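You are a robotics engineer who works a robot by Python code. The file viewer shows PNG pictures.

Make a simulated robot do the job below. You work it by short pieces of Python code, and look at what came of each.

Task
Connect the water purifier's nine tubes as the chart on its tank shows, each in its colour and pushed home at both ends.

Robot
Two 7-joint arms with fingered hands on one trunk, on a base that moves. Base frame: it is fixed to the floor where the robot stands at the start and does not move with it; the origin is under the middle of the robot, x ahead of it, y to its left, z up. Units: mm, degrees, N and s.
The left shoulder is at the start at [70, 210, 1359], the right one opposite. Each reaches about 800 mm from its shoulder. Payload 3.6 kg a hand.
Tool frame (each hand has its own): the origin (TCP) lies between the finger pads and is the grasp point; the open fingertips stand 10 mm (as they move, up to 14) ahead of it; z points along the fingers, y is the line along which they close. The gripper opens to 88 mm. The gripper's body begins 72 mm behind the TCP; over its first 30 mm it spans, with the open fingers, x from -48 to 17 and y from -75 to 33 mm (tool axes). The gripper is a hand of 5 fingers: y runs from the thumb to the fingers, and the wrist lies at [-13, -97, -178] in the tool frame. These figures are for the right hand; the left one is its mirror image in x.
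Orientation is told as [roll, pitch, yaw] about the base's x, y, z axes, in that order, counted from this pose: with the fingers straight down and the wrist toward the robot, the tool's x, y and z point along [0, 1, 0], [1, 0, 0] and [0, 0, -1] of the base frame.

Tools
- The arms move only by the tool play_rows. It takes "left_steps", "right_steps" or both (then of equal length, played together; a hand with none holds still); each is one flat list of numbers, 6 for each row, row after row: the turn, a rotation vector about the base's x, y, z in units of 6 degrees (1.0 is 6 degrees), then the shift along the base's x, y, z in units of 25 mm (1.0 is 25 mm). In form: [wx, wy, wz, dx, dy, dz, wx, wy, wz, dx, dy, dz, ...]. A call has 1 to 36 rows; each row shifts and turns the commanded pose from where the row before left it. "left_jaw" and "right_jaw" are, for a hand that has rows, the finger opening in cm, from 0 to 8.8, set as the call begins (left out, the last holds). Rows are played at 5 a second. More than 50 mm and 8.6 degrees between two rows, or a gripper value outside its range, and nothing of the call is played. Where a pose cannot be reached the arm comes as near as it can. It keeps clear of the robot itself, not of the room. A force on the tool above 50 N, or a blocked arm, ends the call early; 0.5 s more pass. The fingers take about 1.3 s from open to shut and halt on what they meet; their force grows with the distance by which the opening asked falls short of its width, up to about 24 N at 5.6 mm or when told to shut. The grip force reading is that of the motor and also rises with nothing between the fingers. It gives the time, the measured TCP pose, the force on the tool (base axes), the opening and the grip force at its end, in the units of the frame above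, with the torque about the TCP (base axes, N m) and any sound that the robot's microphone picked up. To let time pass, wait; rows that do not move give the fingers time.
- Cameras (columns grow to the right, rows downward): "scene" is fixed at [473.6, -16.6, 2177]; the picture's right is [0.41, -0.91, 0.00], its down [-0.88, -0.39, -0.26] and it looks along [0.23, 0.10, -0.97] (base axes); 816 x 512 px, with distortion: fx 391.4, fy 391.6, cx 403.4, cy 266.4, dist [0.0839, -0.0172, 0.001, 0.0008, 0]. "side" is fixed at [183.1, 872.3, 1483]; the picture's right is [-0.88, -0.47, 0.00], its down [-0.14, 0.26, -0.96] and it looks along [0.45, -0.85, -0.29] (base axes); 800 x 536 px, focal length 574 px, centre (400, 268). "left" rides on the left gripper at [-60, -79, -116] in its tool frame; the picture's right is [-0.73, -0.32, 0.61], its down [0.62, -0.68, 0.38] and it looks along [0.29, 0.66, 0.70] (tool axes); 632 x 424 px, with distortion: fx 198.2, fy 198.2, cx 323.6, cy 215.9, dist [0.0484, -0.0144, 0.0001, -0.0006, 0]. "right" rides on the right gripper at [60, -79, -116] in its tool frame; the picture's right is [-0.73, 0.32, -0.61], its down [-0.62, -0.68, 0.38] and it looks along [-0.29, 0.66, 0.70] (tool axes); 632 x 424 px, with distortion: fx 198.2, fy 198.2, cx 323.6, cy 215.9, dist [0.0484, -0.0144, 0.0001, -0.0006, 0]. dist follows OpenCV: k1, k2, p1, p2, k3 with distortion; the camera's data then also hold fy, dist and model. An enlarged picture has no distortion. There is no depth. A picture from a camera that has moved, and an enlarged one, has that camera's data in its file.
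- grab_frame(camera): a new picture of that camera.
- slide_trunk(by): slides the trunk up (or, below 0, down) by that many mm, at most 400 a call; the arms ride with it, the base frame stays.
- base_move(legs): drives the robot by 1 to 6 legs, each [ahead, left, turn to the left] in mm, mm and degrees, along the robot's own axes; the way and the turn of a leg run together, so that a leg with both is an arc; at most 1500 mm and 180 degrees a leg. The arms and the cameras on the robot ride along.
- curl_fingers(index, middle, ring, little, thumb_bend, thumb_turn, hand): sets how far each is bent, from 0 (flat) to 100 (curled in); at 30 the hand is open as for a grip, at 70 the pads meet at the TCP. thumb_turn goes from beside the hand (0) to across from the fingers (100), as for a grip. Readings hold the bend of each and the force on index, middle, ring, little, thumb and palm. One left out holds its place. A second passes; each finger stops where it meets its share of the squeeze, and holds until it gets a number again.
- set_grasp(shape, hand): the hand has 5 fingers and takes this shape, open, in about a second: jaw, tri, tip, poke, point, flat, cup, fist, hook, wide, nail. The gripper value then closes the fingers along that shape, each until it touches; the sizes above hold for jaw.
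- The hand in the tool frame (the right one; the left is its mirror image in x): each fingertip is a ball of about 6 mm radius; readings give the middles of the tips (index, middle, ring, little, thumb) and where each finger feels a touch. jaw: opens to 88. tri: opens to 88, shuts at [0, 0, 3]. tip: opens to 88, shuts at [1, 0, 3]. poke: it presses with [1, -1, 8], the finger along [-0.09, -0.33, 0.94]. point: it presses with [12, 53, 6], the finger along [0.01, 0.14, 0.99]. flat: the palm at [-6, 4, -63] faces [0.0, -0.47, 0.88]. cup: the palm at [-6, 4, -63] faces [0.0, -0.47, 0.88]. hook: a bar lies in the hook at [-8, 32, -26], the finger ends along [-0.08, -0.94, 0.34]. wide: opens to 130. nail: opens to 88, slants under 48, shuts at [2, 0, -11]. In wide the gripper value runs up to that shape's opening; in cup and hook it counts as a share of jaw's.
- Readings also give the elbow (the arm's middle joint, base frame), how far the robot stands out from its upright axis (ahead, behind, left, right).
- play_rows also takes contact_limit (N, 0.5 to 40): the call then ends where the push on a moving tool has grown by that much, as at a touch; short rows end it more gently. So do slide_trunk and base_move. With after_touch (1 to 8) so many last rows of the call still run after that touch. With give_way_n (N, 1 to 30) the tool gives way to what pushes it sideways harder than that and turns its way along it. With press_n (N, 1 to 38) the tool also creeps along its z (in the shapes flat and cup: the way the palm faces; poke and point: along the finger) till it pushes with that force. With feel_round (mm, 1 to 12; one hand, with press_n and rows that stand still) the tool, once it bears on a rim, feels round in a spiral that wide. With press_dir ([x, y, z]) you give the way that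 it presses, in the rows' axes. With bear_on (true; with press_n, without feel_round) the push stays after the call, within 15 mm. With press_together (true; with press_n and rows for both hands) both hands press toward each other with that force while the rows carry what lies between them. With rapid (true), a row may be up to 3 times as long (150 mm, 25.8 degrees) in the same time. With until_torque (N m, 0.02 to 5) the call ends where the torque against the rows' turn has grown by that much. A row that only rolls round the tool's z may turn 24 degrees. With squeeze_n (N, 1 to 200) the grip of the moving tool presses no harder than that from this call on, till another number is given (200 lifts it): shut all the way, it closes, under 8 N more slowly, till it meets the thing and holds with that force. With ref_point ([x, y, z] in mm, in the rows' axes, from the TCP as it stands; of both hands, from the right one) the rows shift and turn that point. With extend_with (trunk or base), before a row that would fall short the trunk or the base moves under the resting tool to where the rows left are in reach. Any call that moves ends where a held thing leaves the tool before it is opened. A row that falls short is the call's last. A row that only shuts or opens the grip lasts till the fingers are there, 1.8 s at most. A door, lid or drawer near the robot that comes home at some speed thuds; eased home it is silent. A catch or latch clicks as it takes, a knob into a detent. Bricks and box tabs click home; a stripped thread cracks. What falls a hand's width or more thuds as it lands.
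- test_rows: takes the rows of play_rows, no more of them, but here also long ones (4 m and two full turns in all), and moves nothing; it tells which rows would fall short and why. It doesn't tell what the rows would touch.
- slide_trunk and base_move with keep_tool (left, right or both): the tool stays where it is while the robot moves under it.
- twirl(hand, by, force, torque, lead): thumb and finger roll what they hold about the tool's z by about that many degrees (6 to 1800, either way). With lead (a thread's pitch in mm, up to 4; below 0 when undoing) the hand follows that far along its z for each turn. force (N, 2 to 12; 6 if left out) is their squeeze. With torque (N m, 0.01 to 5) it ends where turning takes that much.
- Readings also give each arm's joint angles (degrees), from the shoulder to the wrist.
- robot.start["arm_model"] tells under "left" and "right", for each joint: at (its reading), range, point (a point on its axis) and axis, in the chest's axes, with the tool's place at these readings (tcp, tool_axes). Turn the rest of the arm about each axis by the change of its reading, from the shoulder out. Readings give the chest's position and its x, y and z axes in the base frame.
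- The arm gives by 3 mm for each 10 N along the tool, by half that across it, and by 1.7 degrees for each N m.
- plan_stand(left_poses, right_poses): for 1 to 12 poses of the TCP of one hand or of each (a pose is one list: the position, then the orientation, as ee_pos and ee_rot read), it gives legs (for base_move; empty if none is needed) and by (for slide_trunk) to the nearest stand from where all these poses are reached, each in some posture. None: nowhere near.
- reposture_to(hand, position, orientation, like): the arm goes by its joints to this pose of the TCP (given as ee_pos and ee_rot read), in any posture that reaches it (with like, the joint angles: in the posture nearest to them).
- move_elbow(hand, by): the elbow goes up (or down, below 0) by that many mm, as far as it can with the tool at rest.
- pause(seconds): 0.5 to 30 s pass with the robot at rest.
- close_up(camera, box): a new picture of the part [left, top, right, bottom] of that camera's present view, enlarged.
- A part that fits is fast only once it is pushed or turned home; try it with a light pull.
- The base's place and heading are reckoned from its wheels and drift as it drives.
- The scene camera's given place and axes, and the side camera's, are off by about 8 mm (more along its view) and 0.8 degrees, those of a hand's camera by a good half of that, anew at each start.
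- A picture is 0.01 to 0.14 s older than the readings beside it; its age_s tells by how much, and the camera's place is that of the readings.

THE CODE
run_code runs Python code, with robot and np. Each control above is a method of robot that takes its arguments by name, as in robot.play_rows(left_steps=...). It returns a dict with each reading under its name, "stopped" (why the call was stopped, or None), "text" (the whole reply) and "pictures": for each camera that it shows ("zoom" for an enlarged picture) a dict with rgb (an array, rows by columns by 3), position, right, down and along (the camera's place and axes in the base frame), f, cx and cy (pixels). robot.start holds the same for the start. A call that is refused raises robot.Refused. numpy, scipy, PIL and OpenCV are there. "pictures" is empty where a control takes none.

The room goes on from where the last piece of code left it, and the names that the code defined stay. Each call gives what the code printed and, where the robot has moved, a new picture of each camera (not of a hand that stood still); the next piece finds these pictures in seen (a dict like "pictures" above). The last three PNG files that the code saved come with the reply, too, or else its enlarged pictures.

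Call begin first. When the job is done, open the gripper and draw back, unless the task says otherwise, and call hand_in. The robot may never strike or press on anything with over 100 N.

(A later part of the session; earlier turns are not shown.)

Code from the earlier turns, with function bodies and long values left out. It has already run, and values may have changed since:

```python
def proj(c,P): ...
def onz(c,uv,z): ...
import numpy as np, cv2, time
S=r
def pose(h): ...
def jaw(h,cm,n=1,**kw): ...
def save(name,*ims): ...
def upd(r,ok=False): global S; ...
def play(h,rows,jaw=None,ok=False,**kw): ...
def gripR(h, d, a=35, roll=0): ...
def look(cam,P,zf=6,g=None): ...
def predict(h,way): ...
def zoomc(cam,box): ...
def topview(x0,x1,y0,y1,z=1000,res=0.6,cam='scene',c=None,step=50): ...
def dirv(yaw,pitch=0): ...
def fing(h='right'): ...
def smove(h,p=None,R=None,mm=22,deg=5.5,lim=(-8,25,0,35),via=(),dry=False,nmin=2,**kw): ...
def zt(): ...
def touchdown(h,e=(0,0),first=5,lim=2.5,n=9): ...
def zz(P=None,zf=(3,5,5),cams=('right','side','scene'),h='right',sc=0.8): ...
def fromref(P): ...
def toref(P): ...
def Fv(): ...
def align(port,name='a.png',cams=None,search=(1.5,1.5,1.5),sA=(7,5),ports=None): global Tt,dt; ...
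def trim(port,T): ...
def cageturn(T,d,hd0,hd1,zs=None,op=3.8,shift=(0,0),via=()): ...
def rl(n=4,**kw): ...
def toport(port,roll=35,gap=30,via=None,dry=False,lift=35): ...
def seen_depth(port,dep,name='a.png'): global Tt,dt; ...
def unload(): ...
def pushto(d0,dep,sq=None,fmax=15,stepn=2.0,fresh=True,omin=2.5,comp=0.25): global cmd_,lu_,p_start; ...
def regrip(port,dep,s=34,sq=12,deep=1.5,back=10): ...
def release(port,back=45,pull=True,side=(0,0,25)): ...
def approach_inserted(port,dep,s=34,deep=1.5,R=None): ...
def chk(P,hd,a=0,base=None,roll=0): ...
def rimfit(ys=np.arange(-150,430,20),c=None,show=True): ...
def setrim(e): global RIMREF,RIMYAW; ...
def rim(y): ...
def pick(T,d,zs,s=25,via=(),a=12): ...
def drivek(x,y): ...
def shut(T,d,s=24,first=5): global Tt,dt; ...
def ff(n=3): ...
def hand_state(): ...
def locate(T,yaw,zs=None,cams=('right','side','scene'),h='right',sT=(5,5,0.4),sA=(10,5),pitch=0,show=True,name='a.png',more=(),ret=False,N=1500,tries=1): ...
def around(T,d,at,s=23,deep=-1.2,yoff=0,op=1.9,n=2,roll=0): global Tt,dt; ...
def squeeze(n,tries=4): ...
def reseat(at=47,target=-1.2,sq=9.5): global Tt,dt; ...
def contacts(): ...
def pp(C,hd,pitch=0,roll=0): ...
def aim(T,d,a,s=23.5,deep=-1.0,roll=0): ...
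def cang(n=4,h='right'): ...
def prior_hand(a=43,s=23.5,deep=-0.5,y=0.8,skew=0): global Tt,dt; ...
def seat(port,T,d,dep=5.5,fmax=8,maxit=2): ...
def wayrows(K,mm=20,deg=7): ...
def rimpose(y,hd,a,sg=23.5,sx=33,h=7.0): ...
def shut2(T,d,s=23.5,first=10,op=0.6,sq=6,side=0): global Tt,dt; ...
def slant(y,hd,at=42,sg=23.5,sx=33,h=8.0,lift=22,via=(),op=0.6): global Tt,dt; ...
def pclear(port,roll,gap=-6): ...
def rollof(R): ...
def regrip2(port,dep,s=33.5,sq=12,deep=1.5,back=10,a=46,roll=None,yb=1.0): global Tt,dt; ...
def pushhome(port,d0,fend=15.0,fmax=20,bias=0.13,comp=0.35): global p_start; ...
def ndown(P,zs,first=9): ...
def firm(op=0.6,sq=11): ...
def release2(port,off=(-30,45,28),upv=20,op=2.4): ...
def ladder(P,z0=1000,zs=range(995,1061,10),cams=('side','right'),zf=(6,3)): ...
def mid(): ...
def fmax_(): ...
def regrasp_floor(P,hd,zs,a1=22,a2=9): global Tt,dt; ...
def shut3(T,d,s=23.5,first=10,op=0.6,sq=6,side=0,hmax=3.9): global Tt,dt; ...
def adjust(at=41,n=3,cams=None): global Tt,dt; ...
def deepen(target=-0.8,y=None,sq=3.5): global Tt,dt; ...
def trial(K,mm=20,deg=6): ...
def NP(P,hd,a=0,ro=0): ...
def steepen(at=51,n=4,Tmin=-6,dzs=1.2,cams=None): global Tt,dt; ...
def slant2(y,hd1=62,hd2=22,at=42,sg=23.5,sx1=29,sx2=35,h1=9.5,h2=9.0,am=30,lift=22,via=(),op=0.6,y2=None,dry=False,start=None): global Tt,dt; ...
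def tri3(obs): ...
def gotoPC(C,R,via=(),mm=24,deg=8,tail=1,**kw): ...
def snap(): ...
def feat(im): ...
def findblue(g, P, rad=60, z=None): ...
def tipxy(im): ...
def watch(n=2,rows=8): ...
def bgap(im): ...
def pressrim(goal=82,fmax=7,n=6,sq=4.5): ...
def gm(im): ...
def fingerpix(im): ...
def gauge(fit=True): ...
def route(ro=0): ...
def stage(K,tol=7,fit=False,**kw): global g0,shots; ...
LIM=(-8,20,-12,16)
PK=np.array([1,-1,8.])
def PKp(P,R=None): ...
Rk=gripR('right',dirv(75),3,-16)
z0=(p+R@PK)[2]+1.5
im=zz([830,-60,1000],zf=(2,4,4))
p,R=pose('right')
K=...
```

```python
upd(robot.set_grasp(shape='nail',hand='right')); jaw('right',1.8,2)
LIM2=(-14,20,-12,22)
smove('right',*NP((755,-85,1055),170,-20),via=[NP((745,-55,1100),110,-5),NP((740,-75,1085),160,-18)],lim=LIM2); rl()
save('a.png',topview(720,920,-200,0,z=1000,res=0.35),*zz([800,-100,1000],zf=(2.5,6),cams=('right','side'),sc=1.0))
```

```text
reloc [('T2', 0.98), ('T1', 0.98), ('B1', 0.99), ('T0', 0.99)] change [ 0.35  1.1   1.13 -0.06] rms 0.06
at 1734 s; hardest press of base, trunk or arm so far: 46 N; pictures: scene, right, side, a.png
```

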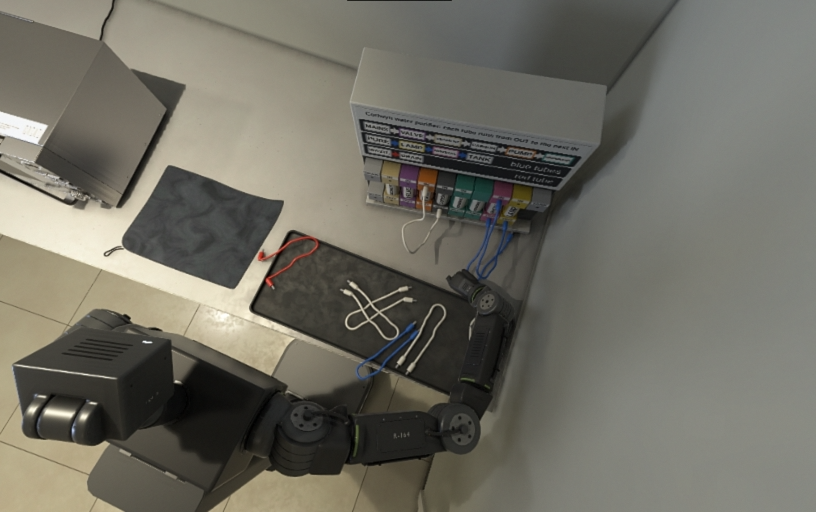

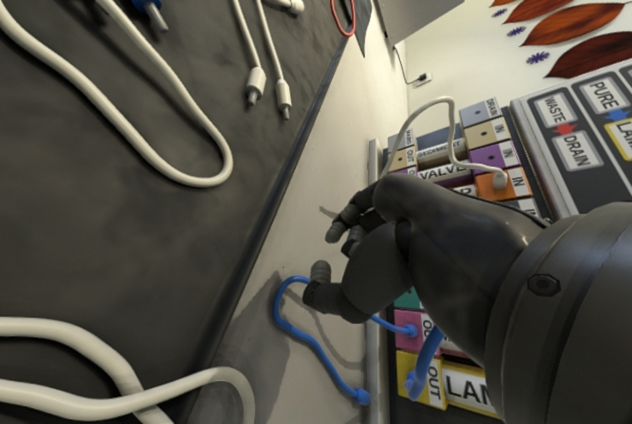

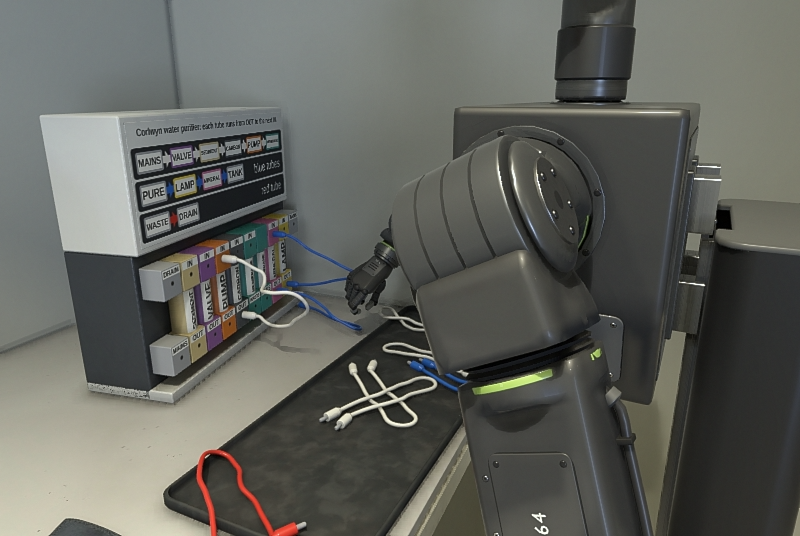

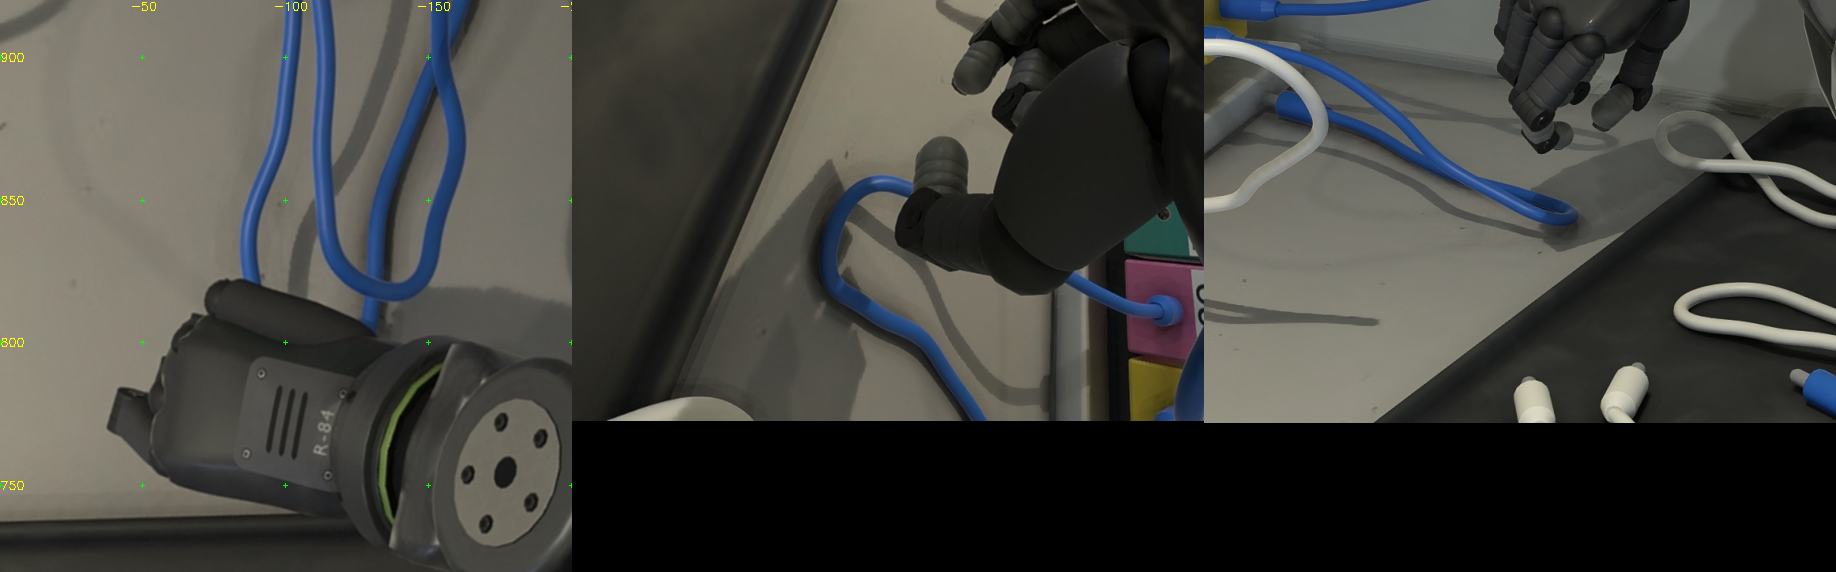

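```python
cr=look('right',[800,-100,1000],2.5); cs=look('side',[800,-100,1000],6)
def bmask(c):
    f=c['rgb'].astype(np.float32); return ((f[...,2]-f[...,0])>25)&((f[...,2]-f[...,1])>10)
ds=cv2.distanceTransform(bmask(cs).astype(np.uint8),cv2.DIST_L2,3)
for px in [(335,188),(320,184),(305,183),(290,187),(275,198),(262,225),(258,260),(280,297),(320,320)]:
    zs=np.arange(988,1015,0.5); P=np.array([onz(cr,px,z) for z in zs]); uv=proj(cs,P); v=np.array([ds[int(b),int(a)] for a,b in uv])
    pk=[i for i in range(1,len(v)-1) if v[i]>2.5 and v[i]>=v[max(0,i-3):i+4].max()]
    print(px,[np.round(P[i],1).tolist() for i in pk])
print(zt())
```

```text
(335, 188) [[795.9, -91.1, 1010.0]]
(320, 184) [[790.6, -91.7, 1007.0]]
(305, 183) [[786.6, -93.0, 1003.5], [780.9, -95.2, 1009.0]]
(290, 187) [[781.9, -96.4, 1001.5], [777.0, -98.3, 1006.5]]
(275, 198) [[776.7, -102.4, 1001.5]]
(262, 225) [[779.7, -110.8, 996.5], [779.2, -110.9, 997.0]]
(258, 260) [[787.0, -120.4, 992.5]]
(280, 297) [[802.5, -128.5, 993.0]]
(320, 320) [[829.1, -130.6, 992.0]]
989.1266788415777
at 1734 s; hardest press of base, trunk or arm so far: 46 N; pictures: 4701_zoom.png, 4703_zoom.png
```

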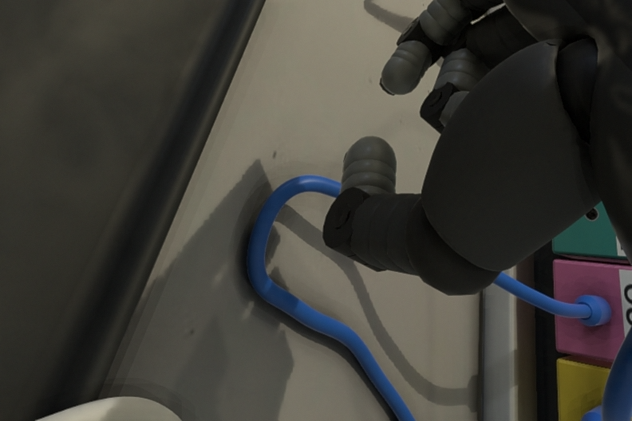

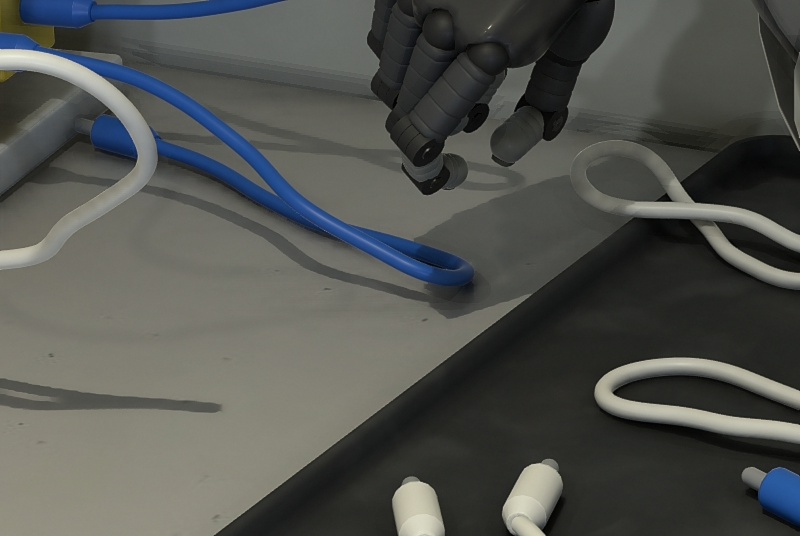

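```python
smove('right',*NP((798,-90,1002),172,-20),via=[NP((780,-88,1040),172,-20),NP((796,-90,1020),172,-20)],mm=12,lim=LIM2,contact_limit=4,ok=True)
im=zz([800,-95,1005],zf=(2.5,6,5)); play('right',[[0]*6]*5,0,squeeze_n=5); fing()
smove('right',*NP((785,-85,1025),172,-20),mm=10,lim=LIM2); fing()
save('b.png',*im); save('a.png',*zz([800,-95,1015],zf=(2.5,5,4)))
```

```text
tips [[3.2, 4.4, -10.3], [-6.7, -2.0, -48.4], [1.6, -8.9, -12.7]] touch [] f [0.0, 0.1, 0.0, 0.0, 0.1, 0.0] open 0.2 grip 5.2 t 1739.5
  tips [[3.2, 4.4, -10.3], [-6.7, -2.0, -48.4], [1.5, -7.8, -12.2]] touch [] f [0.0, 0.1, 0.0, 0.0, 0.1, 0.0] open 0.0 grip 5.1 t 1741.0
at 1741 s; hardest press of base, trunk or arm so far: 46 N; pictures: scene, right, side, b.png, a.png
```

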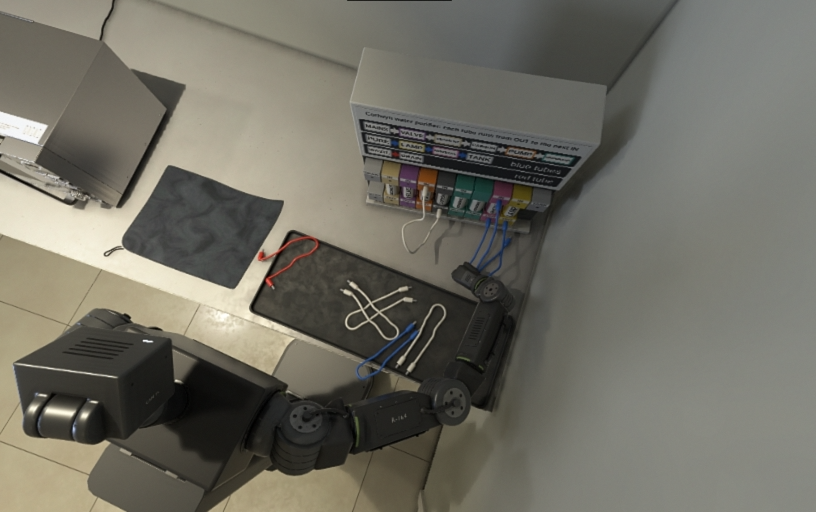

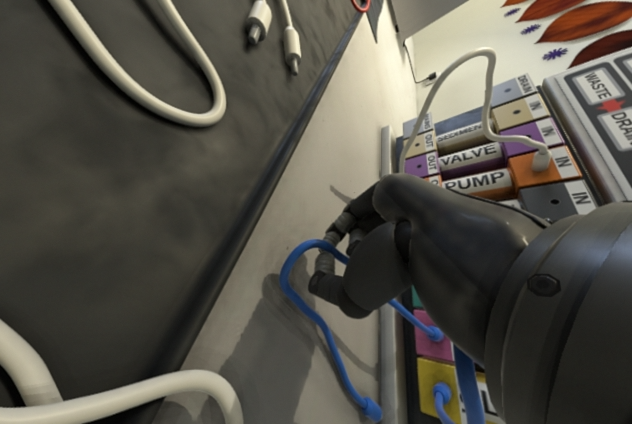

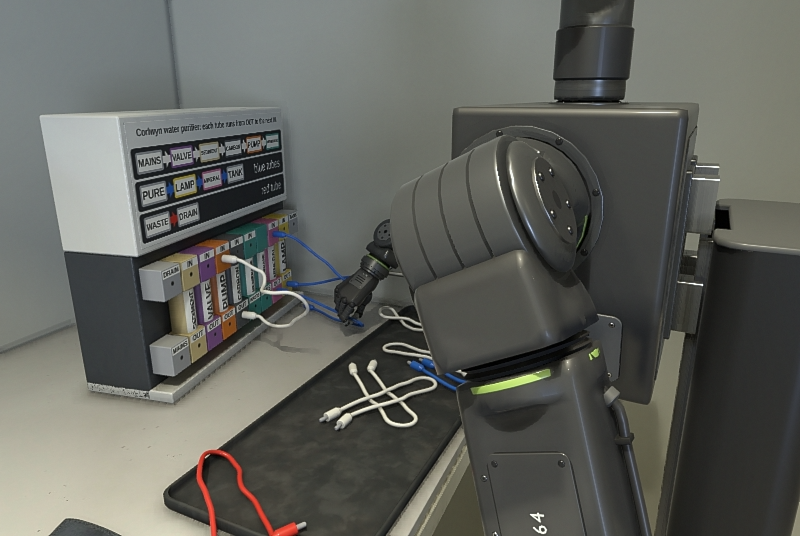

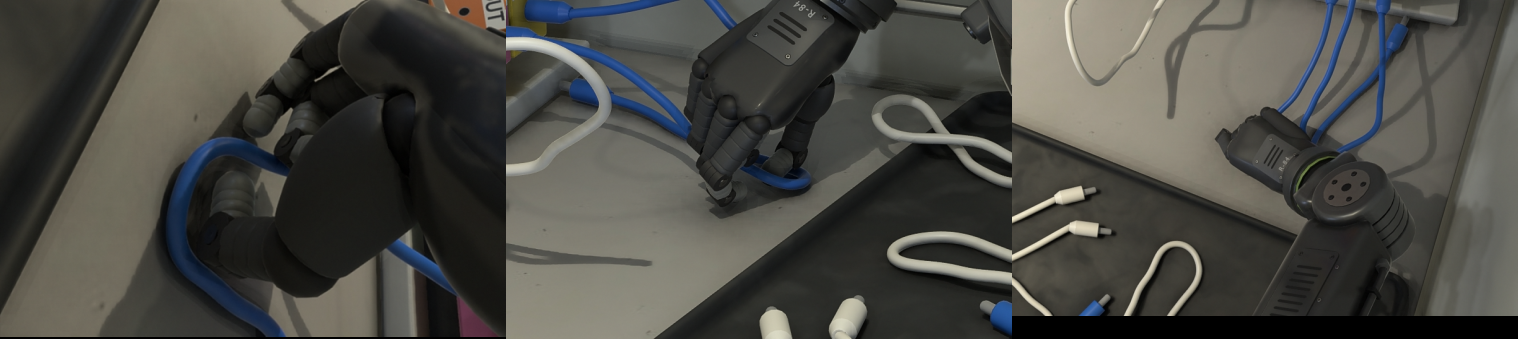

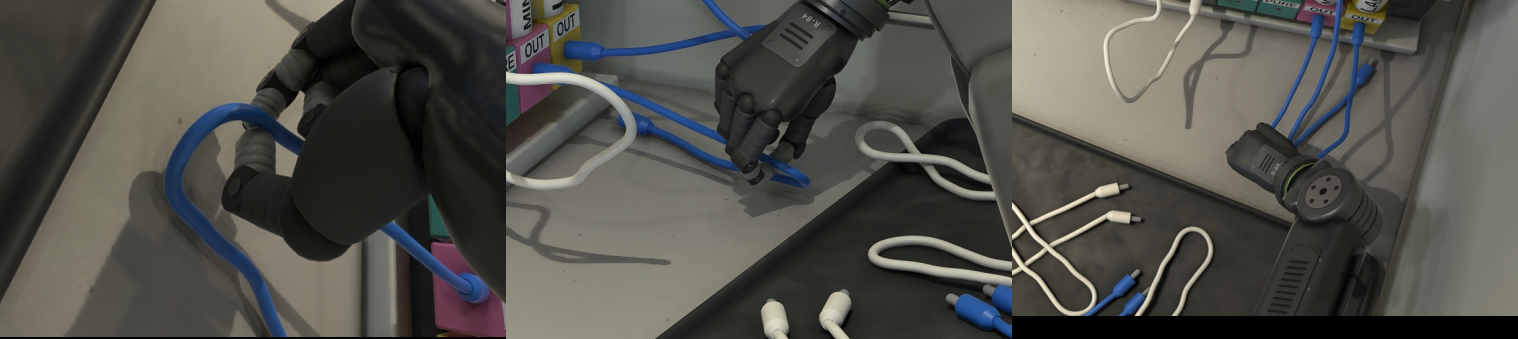

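```python
smove('right',*NP((715,-45,1090),165,-15),via=[NP((755,-70,1060),170,-18)],mm=12,lim=LIM2,contact_limit=4,ok=True); fing(); print(Fv())
save('a.png',*zz([780,-90,1040],zf=(1.2,3,3)))
```

```text
>> stopped in row 4 (right hand): the force on the tool changed by as much as was asked; the commanded pose now lies on the row's line, as far along as the tool got
  off target by 82.2 mm 7.2 deg [ 57.57 -33.52 -48.15]
  tips [[4.5, 0.6, -11.1], [-6.7, -2.0, -48.4], [0.6, -5.6, -12.2]] touch [] f [0.0, 0.1, 0.0, 0.0, 0.1, 0.1] open 0.0 grip 4.9 t 1743.1
[ 2.18 -0.78  0.7 ]
at 1743 s; hardest press of base, trunk or arm so far: 46 N; pictures: scene, right, side, a.png
```

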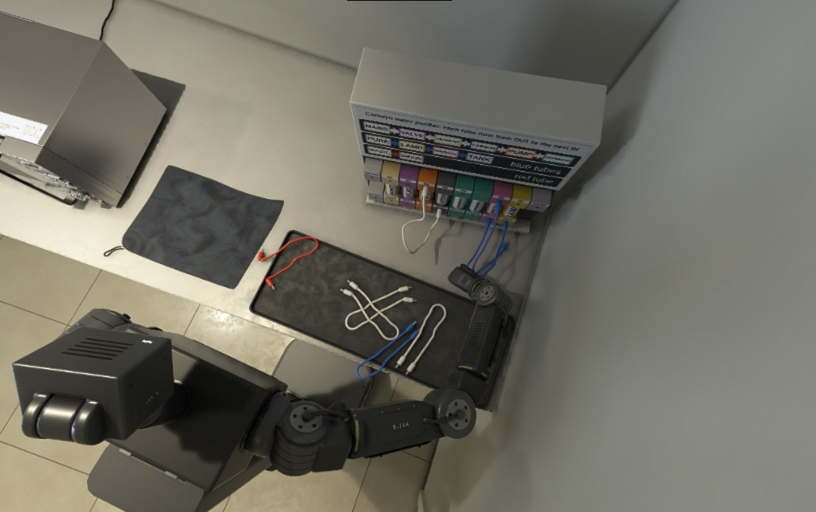

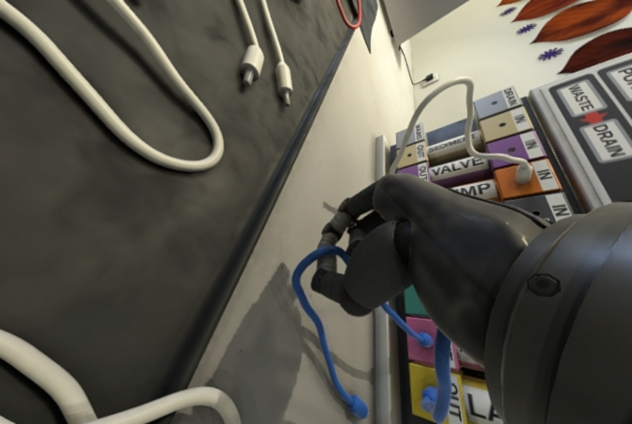

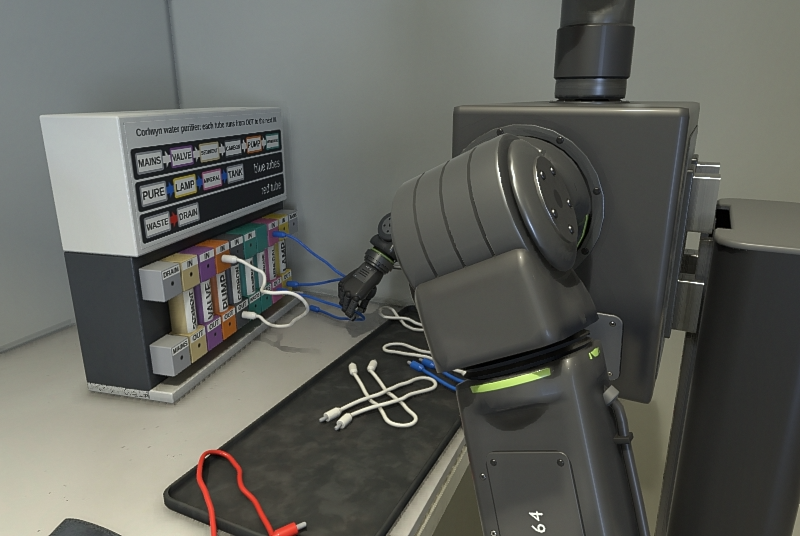

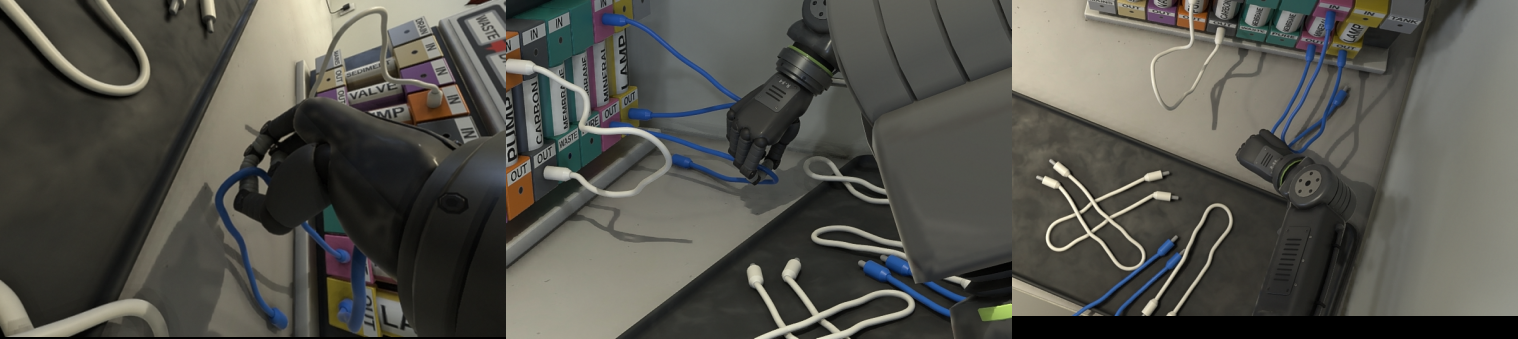

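```python
r=robot.pause(seconds=1.5); upd(r); print(r['text'][:900])
P=pose('right')[0]
save('a.png',look('side',P+[10,-20,25],6),look('scene',P+[20,-25,25],6)); save('b.png',look('right',P+[20,-30,0],1.6),zoomc('right',[280,220,580,421]))
```

```text
time: 1744.6
left_ee_pos: [125.0, 658.9, 641.4]
left_ee_rot: [22.7, 45.6, 30.8]
left_wrist_force: [0.1, -0.4, 0.0]
left_mean force: [0.05, 0.15, -0.05]
left_moment: [0.0, -0.03, 0.0]
left_opening: 30.1
left_grasp_force: 0.1
left_shape: fingers
left_bend: [90.0, 90.0, 100.0, 100.0, 35.0, 100.0]
left_finger forces: [0.0, 0.1, 0.0, 0.0, 0.1, 0.0]
left_fingertips: [[-3.6, -12.2, -32.0], [8.3, -12.1, -33.2], [21.6, -7.5, -51.8], [30.6, -7.4, -56.8], [-0.1, -42.5, 2.9]]
left_joint angles: [-26.8, 12.0, 0.1, 33.6, -0.4, -21.9, 20.6]
left_elbow: [192.8, 584.7, 1118.9]
right_ee_pos: [777.4, -78.4, 1030.3]
right_ee_rot: [-18.9, 0.2, 81.1]
right_wrist_force: [1.8, 0.4, 0.1]
right_mean force: [2.36, -0.01, 0.03]
right_moment: [-0.01, 0.01, 0.05]
right_opening: 0.0
right_grasp_force: 5.6
right_shape: nail
right_bend: [77.0, 100.0, 100.0, 100.0, 53.0, 100.0]
right_finger forces: [0.0, 0.1, 0.1, 0.0, 0
at 1745 s; hardest press of base, trunk or arm so far: 46 N; pictures: scene, side, a.png, b.png
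```

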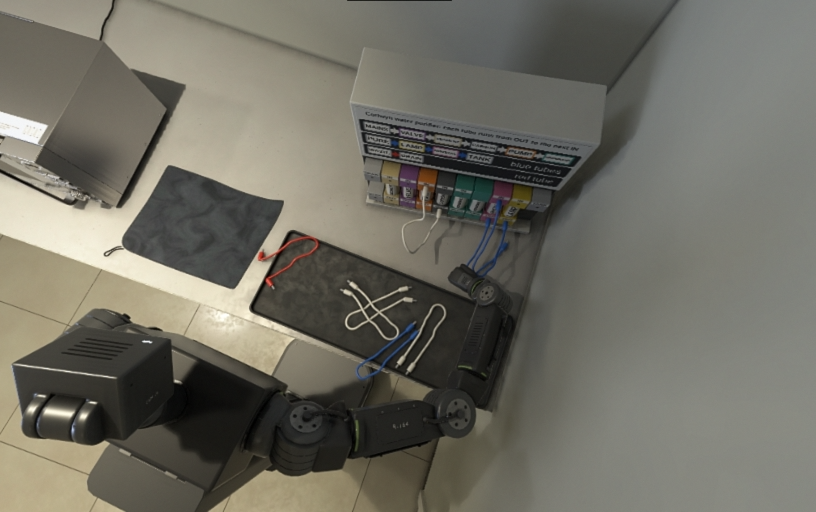

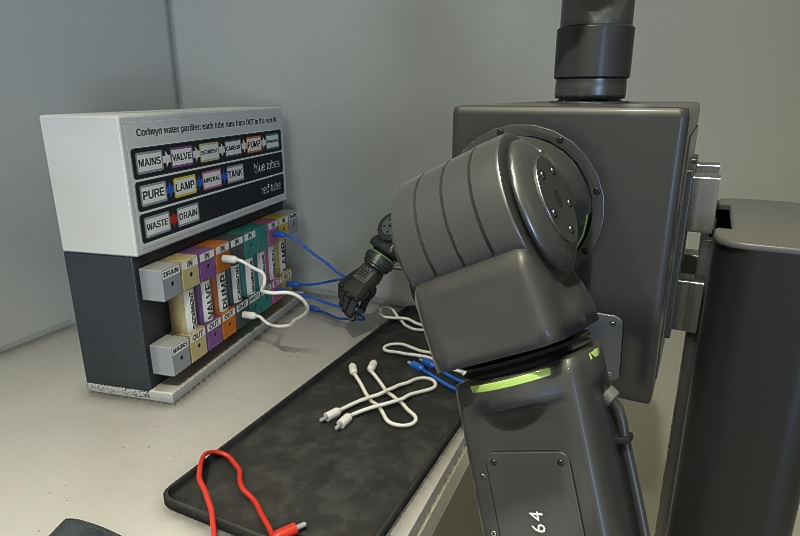

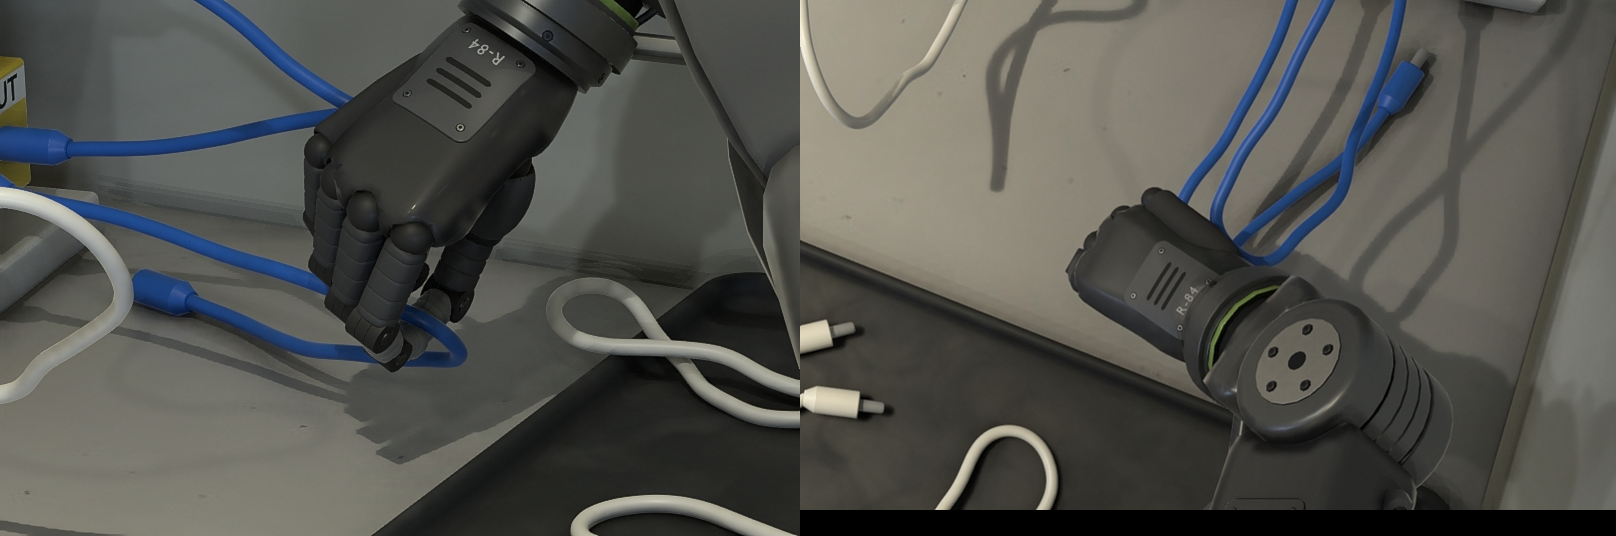

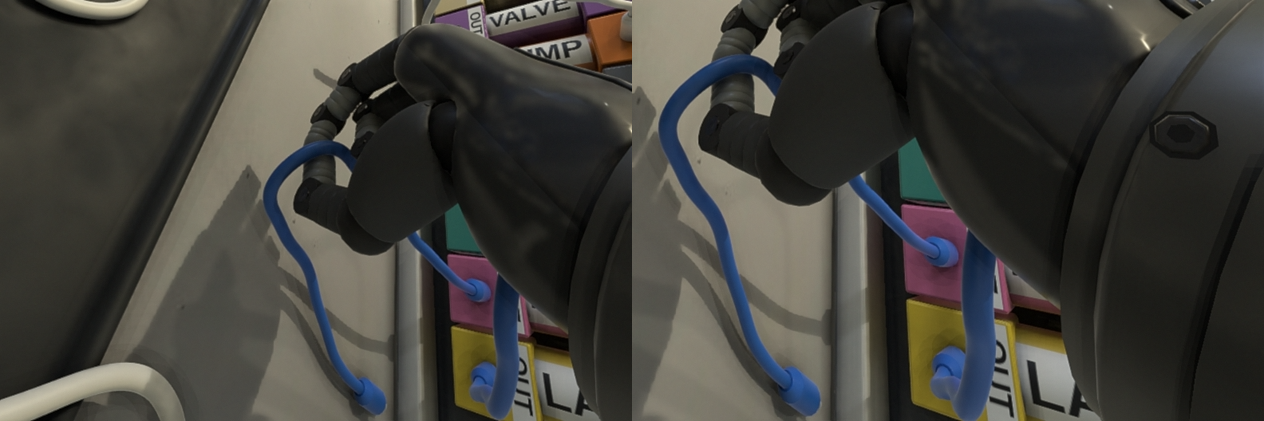

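```python
for k in range(2):
    play('right',[[0,0,0,3/25,-1/25,-1/25]]+[[0]*6]*5); print(S['right_mean force'],S['right_moment'],S['right_finger forces'],S.get('right_touch'))
```

```text
[0.96, 0.01, 0.03] [0.04, 0.0, 0.02] [0.0, 0.1, 0.0, 0.0, 0.0, 0.1] None
[0.07, 0.15, 0.23] [-0.01, -0.02, 0.01] [0.0, 0.0, 0.0, 0.0, 0.0, 0.0] None
at 1747 s; hardest press of base, trunk or arm so far: 46 N; pictures: scene, right, side
```

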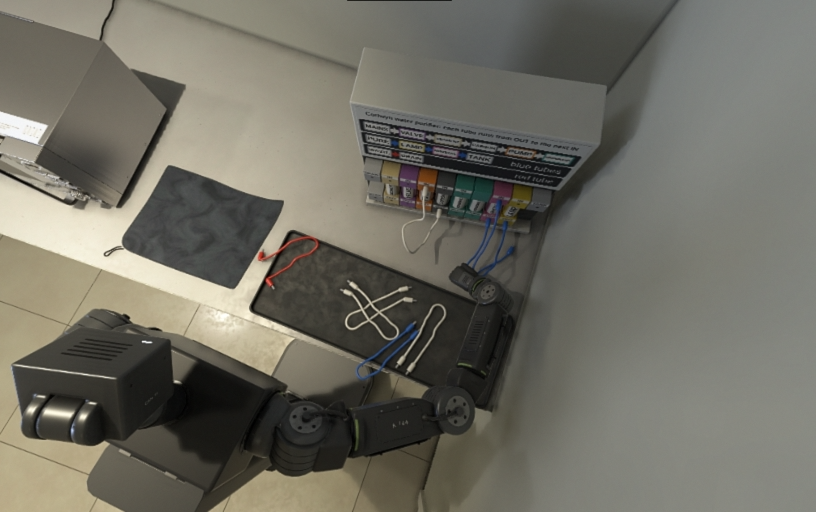

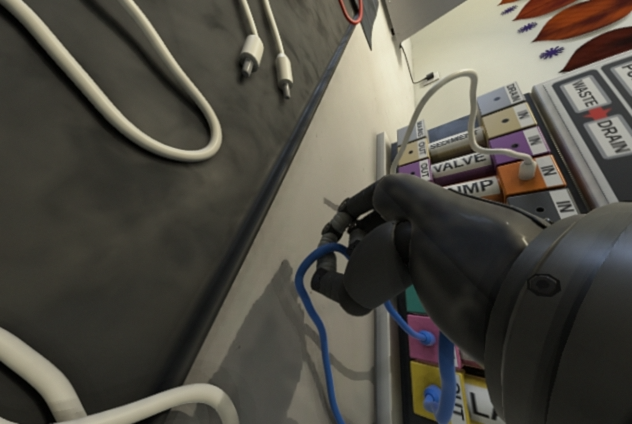

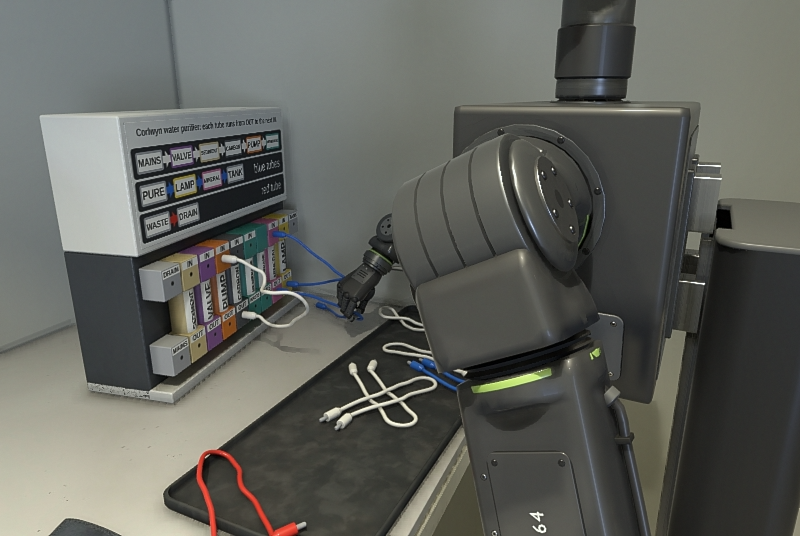

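```python
P=pose('right')[0]; fing()
save('a.png',zoomc('right',[280,215,385,285]),look('side',P+[5,0,10],6)); save('b.png',topview(720,1020,-280,20,z=995,res=0.5))
```

```text
tips [[4.5, 0.6, -11.1], [-6.7, -2.0, -48.4], [0.6, -5.6, -12.2]] touch [] f [0.0, 0.0, 0.0, 0.0, 0.0, 0.0] open 0.0 grip 4.8 t 1747.2
at 1747 s; hardest press of base, trunk or arm so far: 46 N; pictures: a.png, b.png
```

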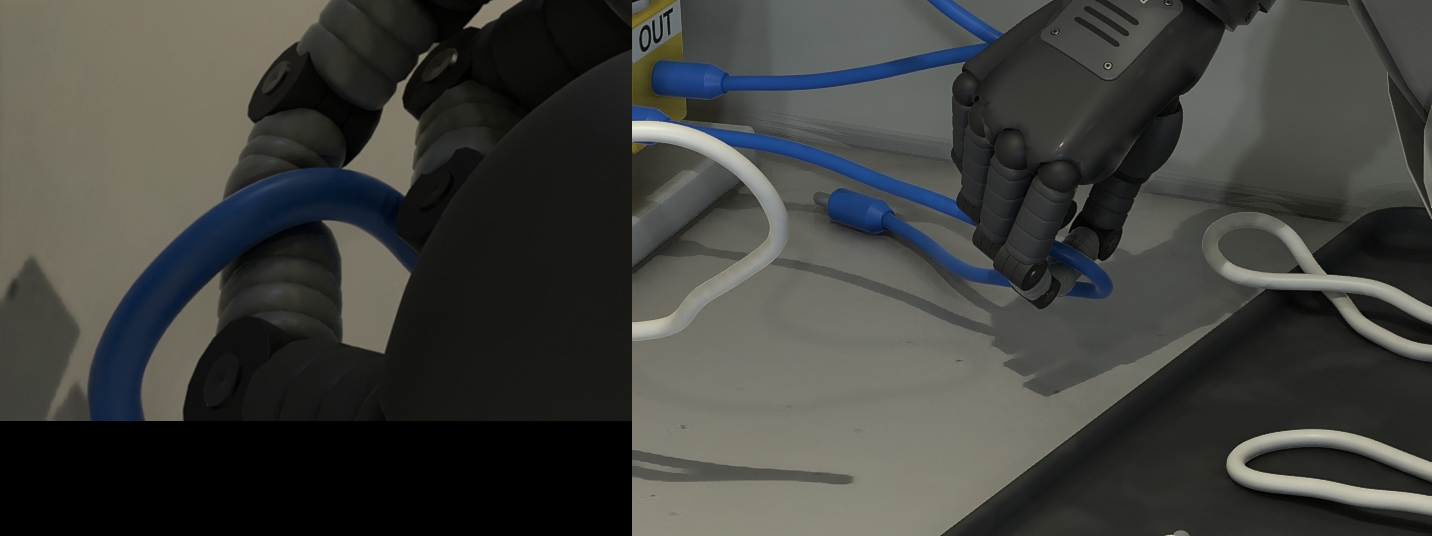

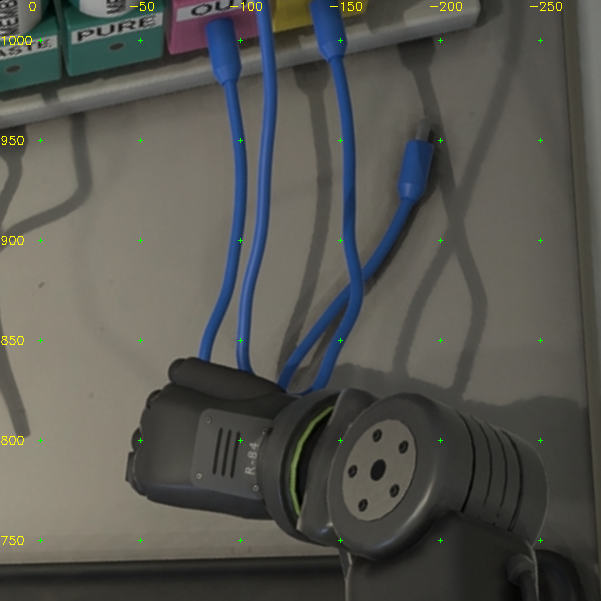

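```python
play('right',[[0]*6]*4,0.3); fing()
smove('right',*NP((750,-65,1055),170,-20),mm=10,lim=LIM2,contact_limit=3.5,ok=True); fing(); print(Fv())
P=pose('right')[0]; save('a.png',zoomc('right',[250,195,415,305]),look('side',P+[25,0,0],4))
```

```text
tips [[3.0, 8.0, -9.9], [-7.4, -2.9, -40.1], [2.8, -8.7, -10.7]] touch [] f [0.0, 0.0, 0.0, 0.0, 0.0, 0.1] open 3.6 grip 0.1 t 1748.6
  >> stopped in row 4 (right hand): the force on the tool changed by as much as was asked; the commanded pose now lies on the row's line, as far along as the tool got
  off target by 23.8 mm 1.2 deg [ 19.   -10.48  -9.79]
  tips [[3.0, 8.0, -9.9], [-7.4, -2.9, -40.1], [2.4, -7.3, -10.9]] touch [] f [0.0, 0.0, 0.0, 0.1, 0.0, 0.0] open 3.3 grip 0.0 t 1750.1
[ 2.84 -1.54 -0.3 ]
at 1750 s; hardest press of base, trunk or arm so far: 46 N; pictures: scene, right, side, a.png
```

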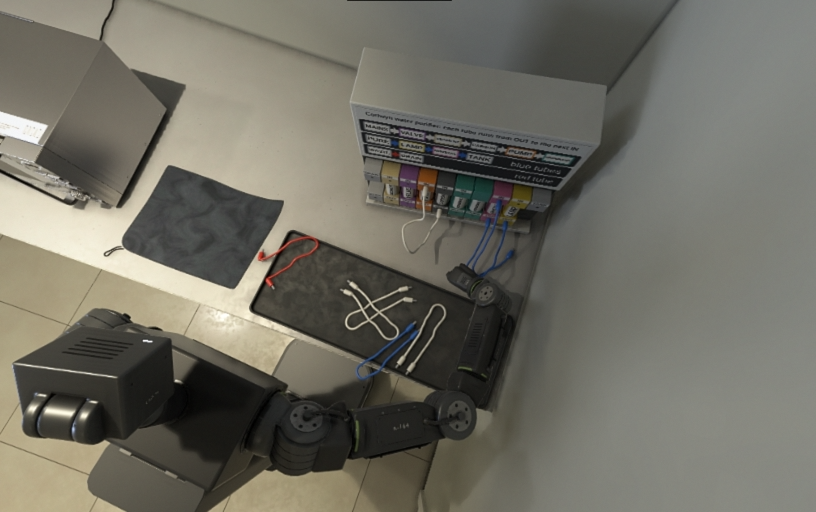

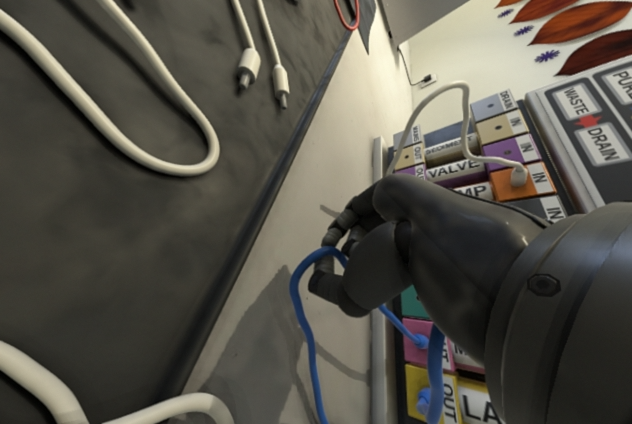

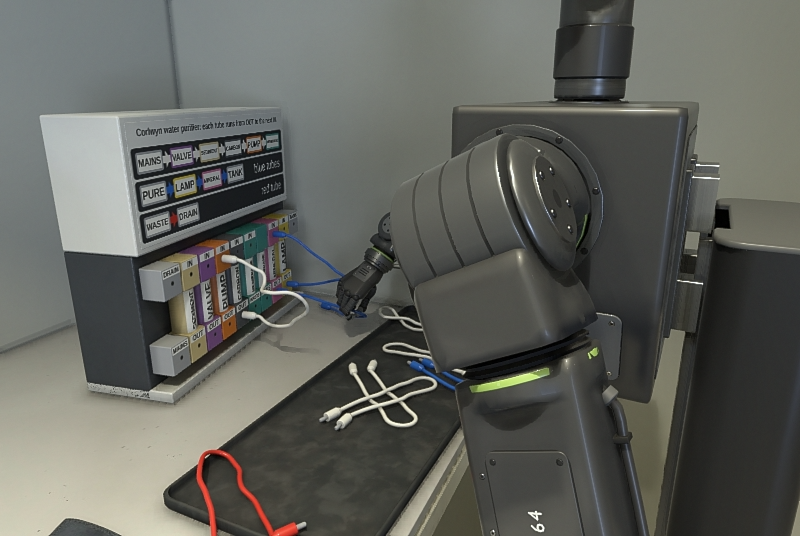

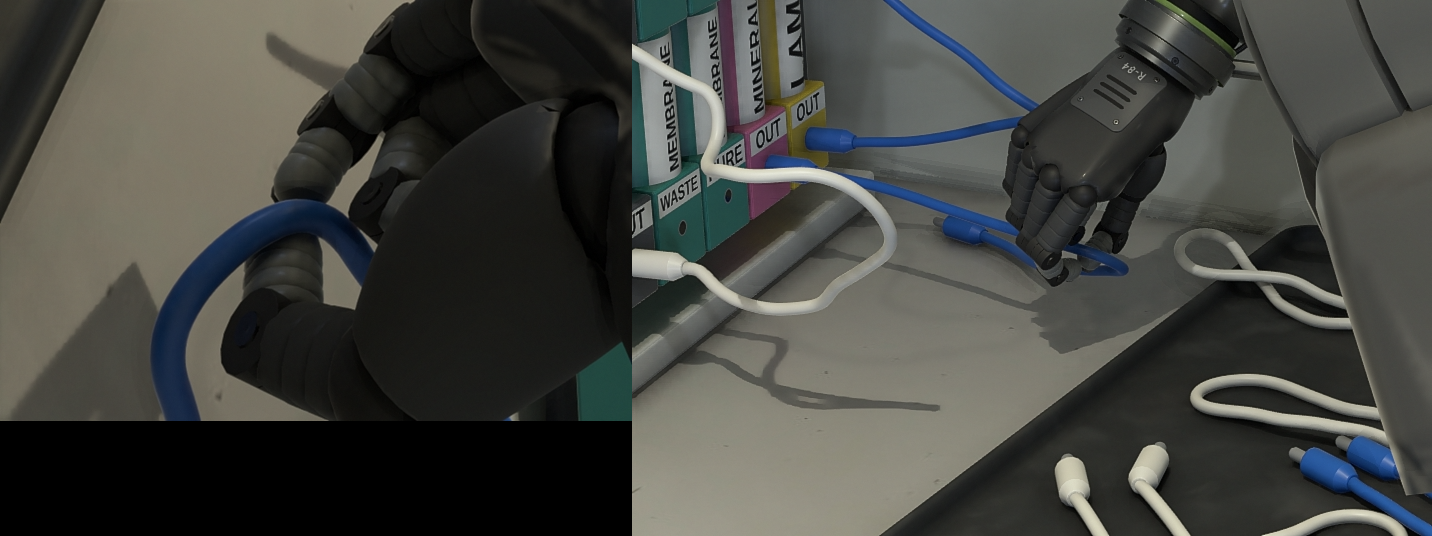

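```python
for k in range(6):
    r=play('right',[[0,0,0,-2.5/25,1.0/25,0.8/25]]*2+[[0]*6]*3); F=np.array(S['right_mean force']); print(np.round(pose('right')[0],0),F,S['right_fingertips'][4])
    if np.linalg.norm(F)>7: break
P=pose('right')[0]; save('a.png',zoomc('right',[250,195,415,305]),look('side',P+[25,0,0],4))
```

```text
[ 772.  -73. 1035.] [ 8.65 -0.32  0.27] [1.3, -9.6, -11.1]
at 1752 s; hardest press of base, trunk or arm so far: 46 N; pictures: scene, right, side, a.png
```

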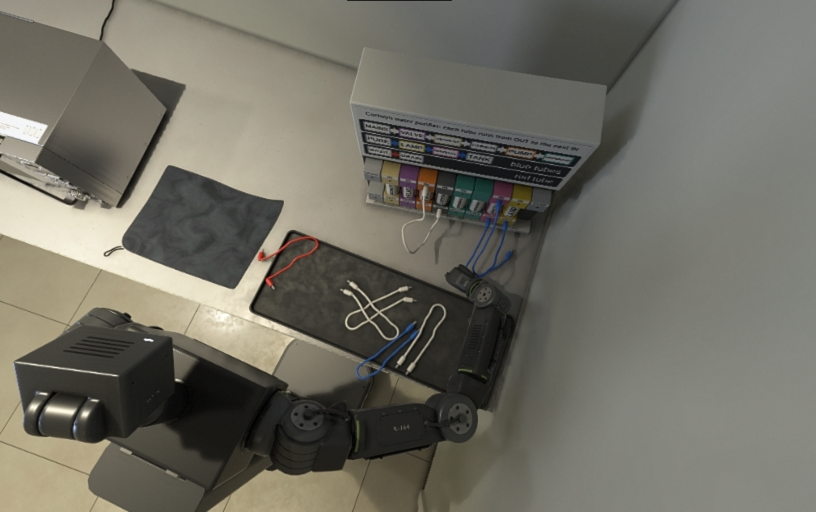

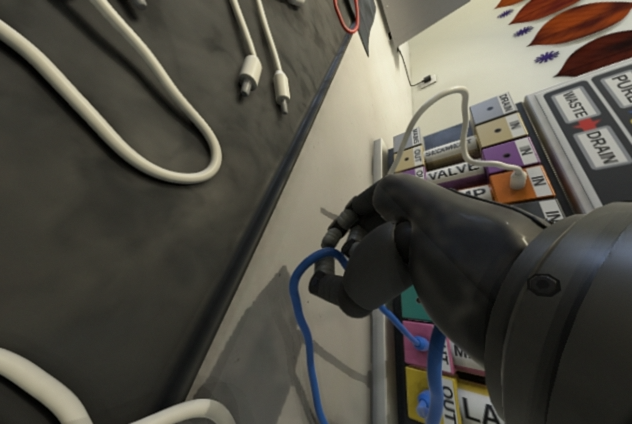

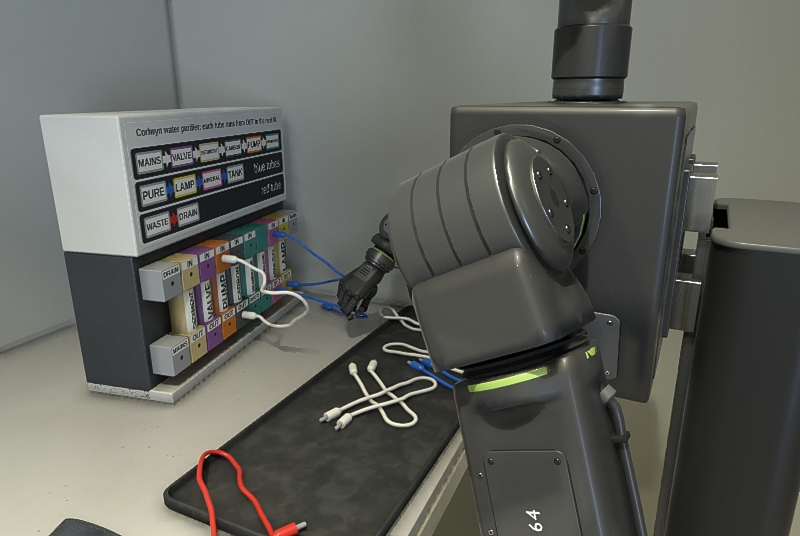

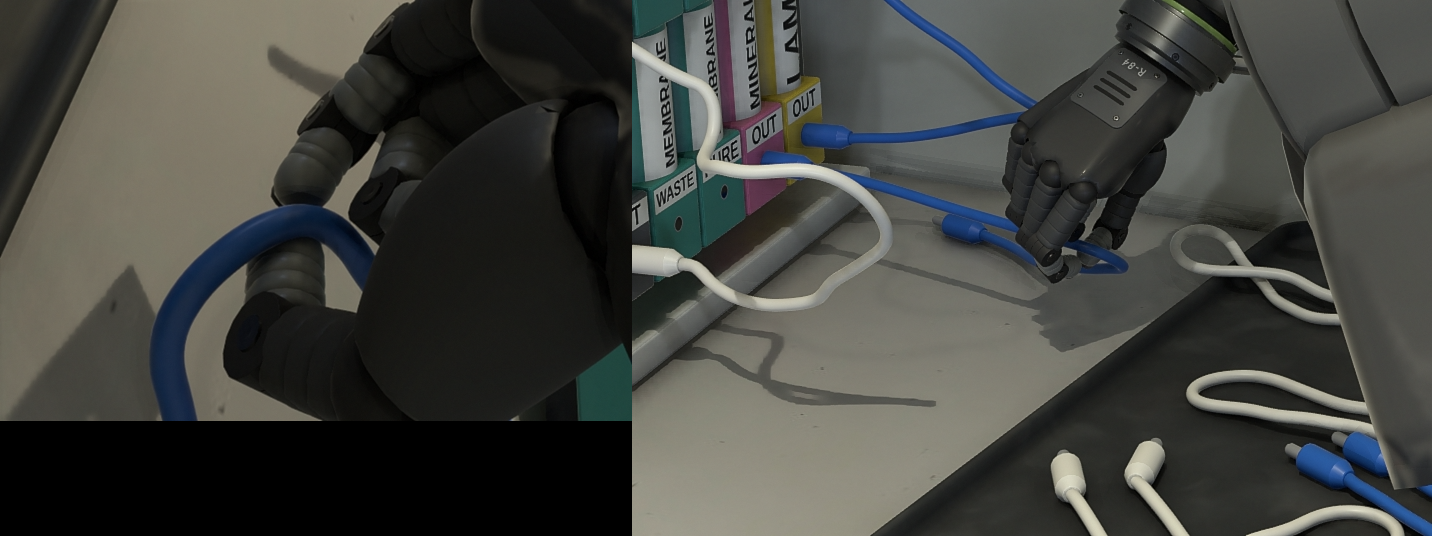

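```python
play('right',[[0,0,0,4/25,-1/25,0]]*3+[[0]*6]*3); print(S['right_mean force'])
smove('right',*NP((790,-52,1055),150,-15),mm=10,lim=LIM2,contact_limit=4,ok=True)
play('right',[[0]*6]*4,0.6); fing()
r=smove('right',*NP((765,-42,1062),150,-15),mm=8,lim=LIM2,contact_limit=2.5,ok=True); print(Fv())
P=pose('right')[0]; save('a.png',zoomc('right',[250,195,415,305]),look('side',P+[25,0,0],4))
```

```text
[0.94, 0.02, 0.22]
  tips [[3.0, 8.7, -10.0], [-8.4, -2.9, -40.1], [1.9, -10.0, -10.7]] touch [] f [0.0, 0.0, 0.0, 0.1, 0.0, 0.0] open 5.6 grip 0.1 t 1757.2
[0.12 0.08 0.1 ]
at 1759 s; hardest press of base, trunk or arm so far: 46 N; pictures: scene, right, side, a.png
```

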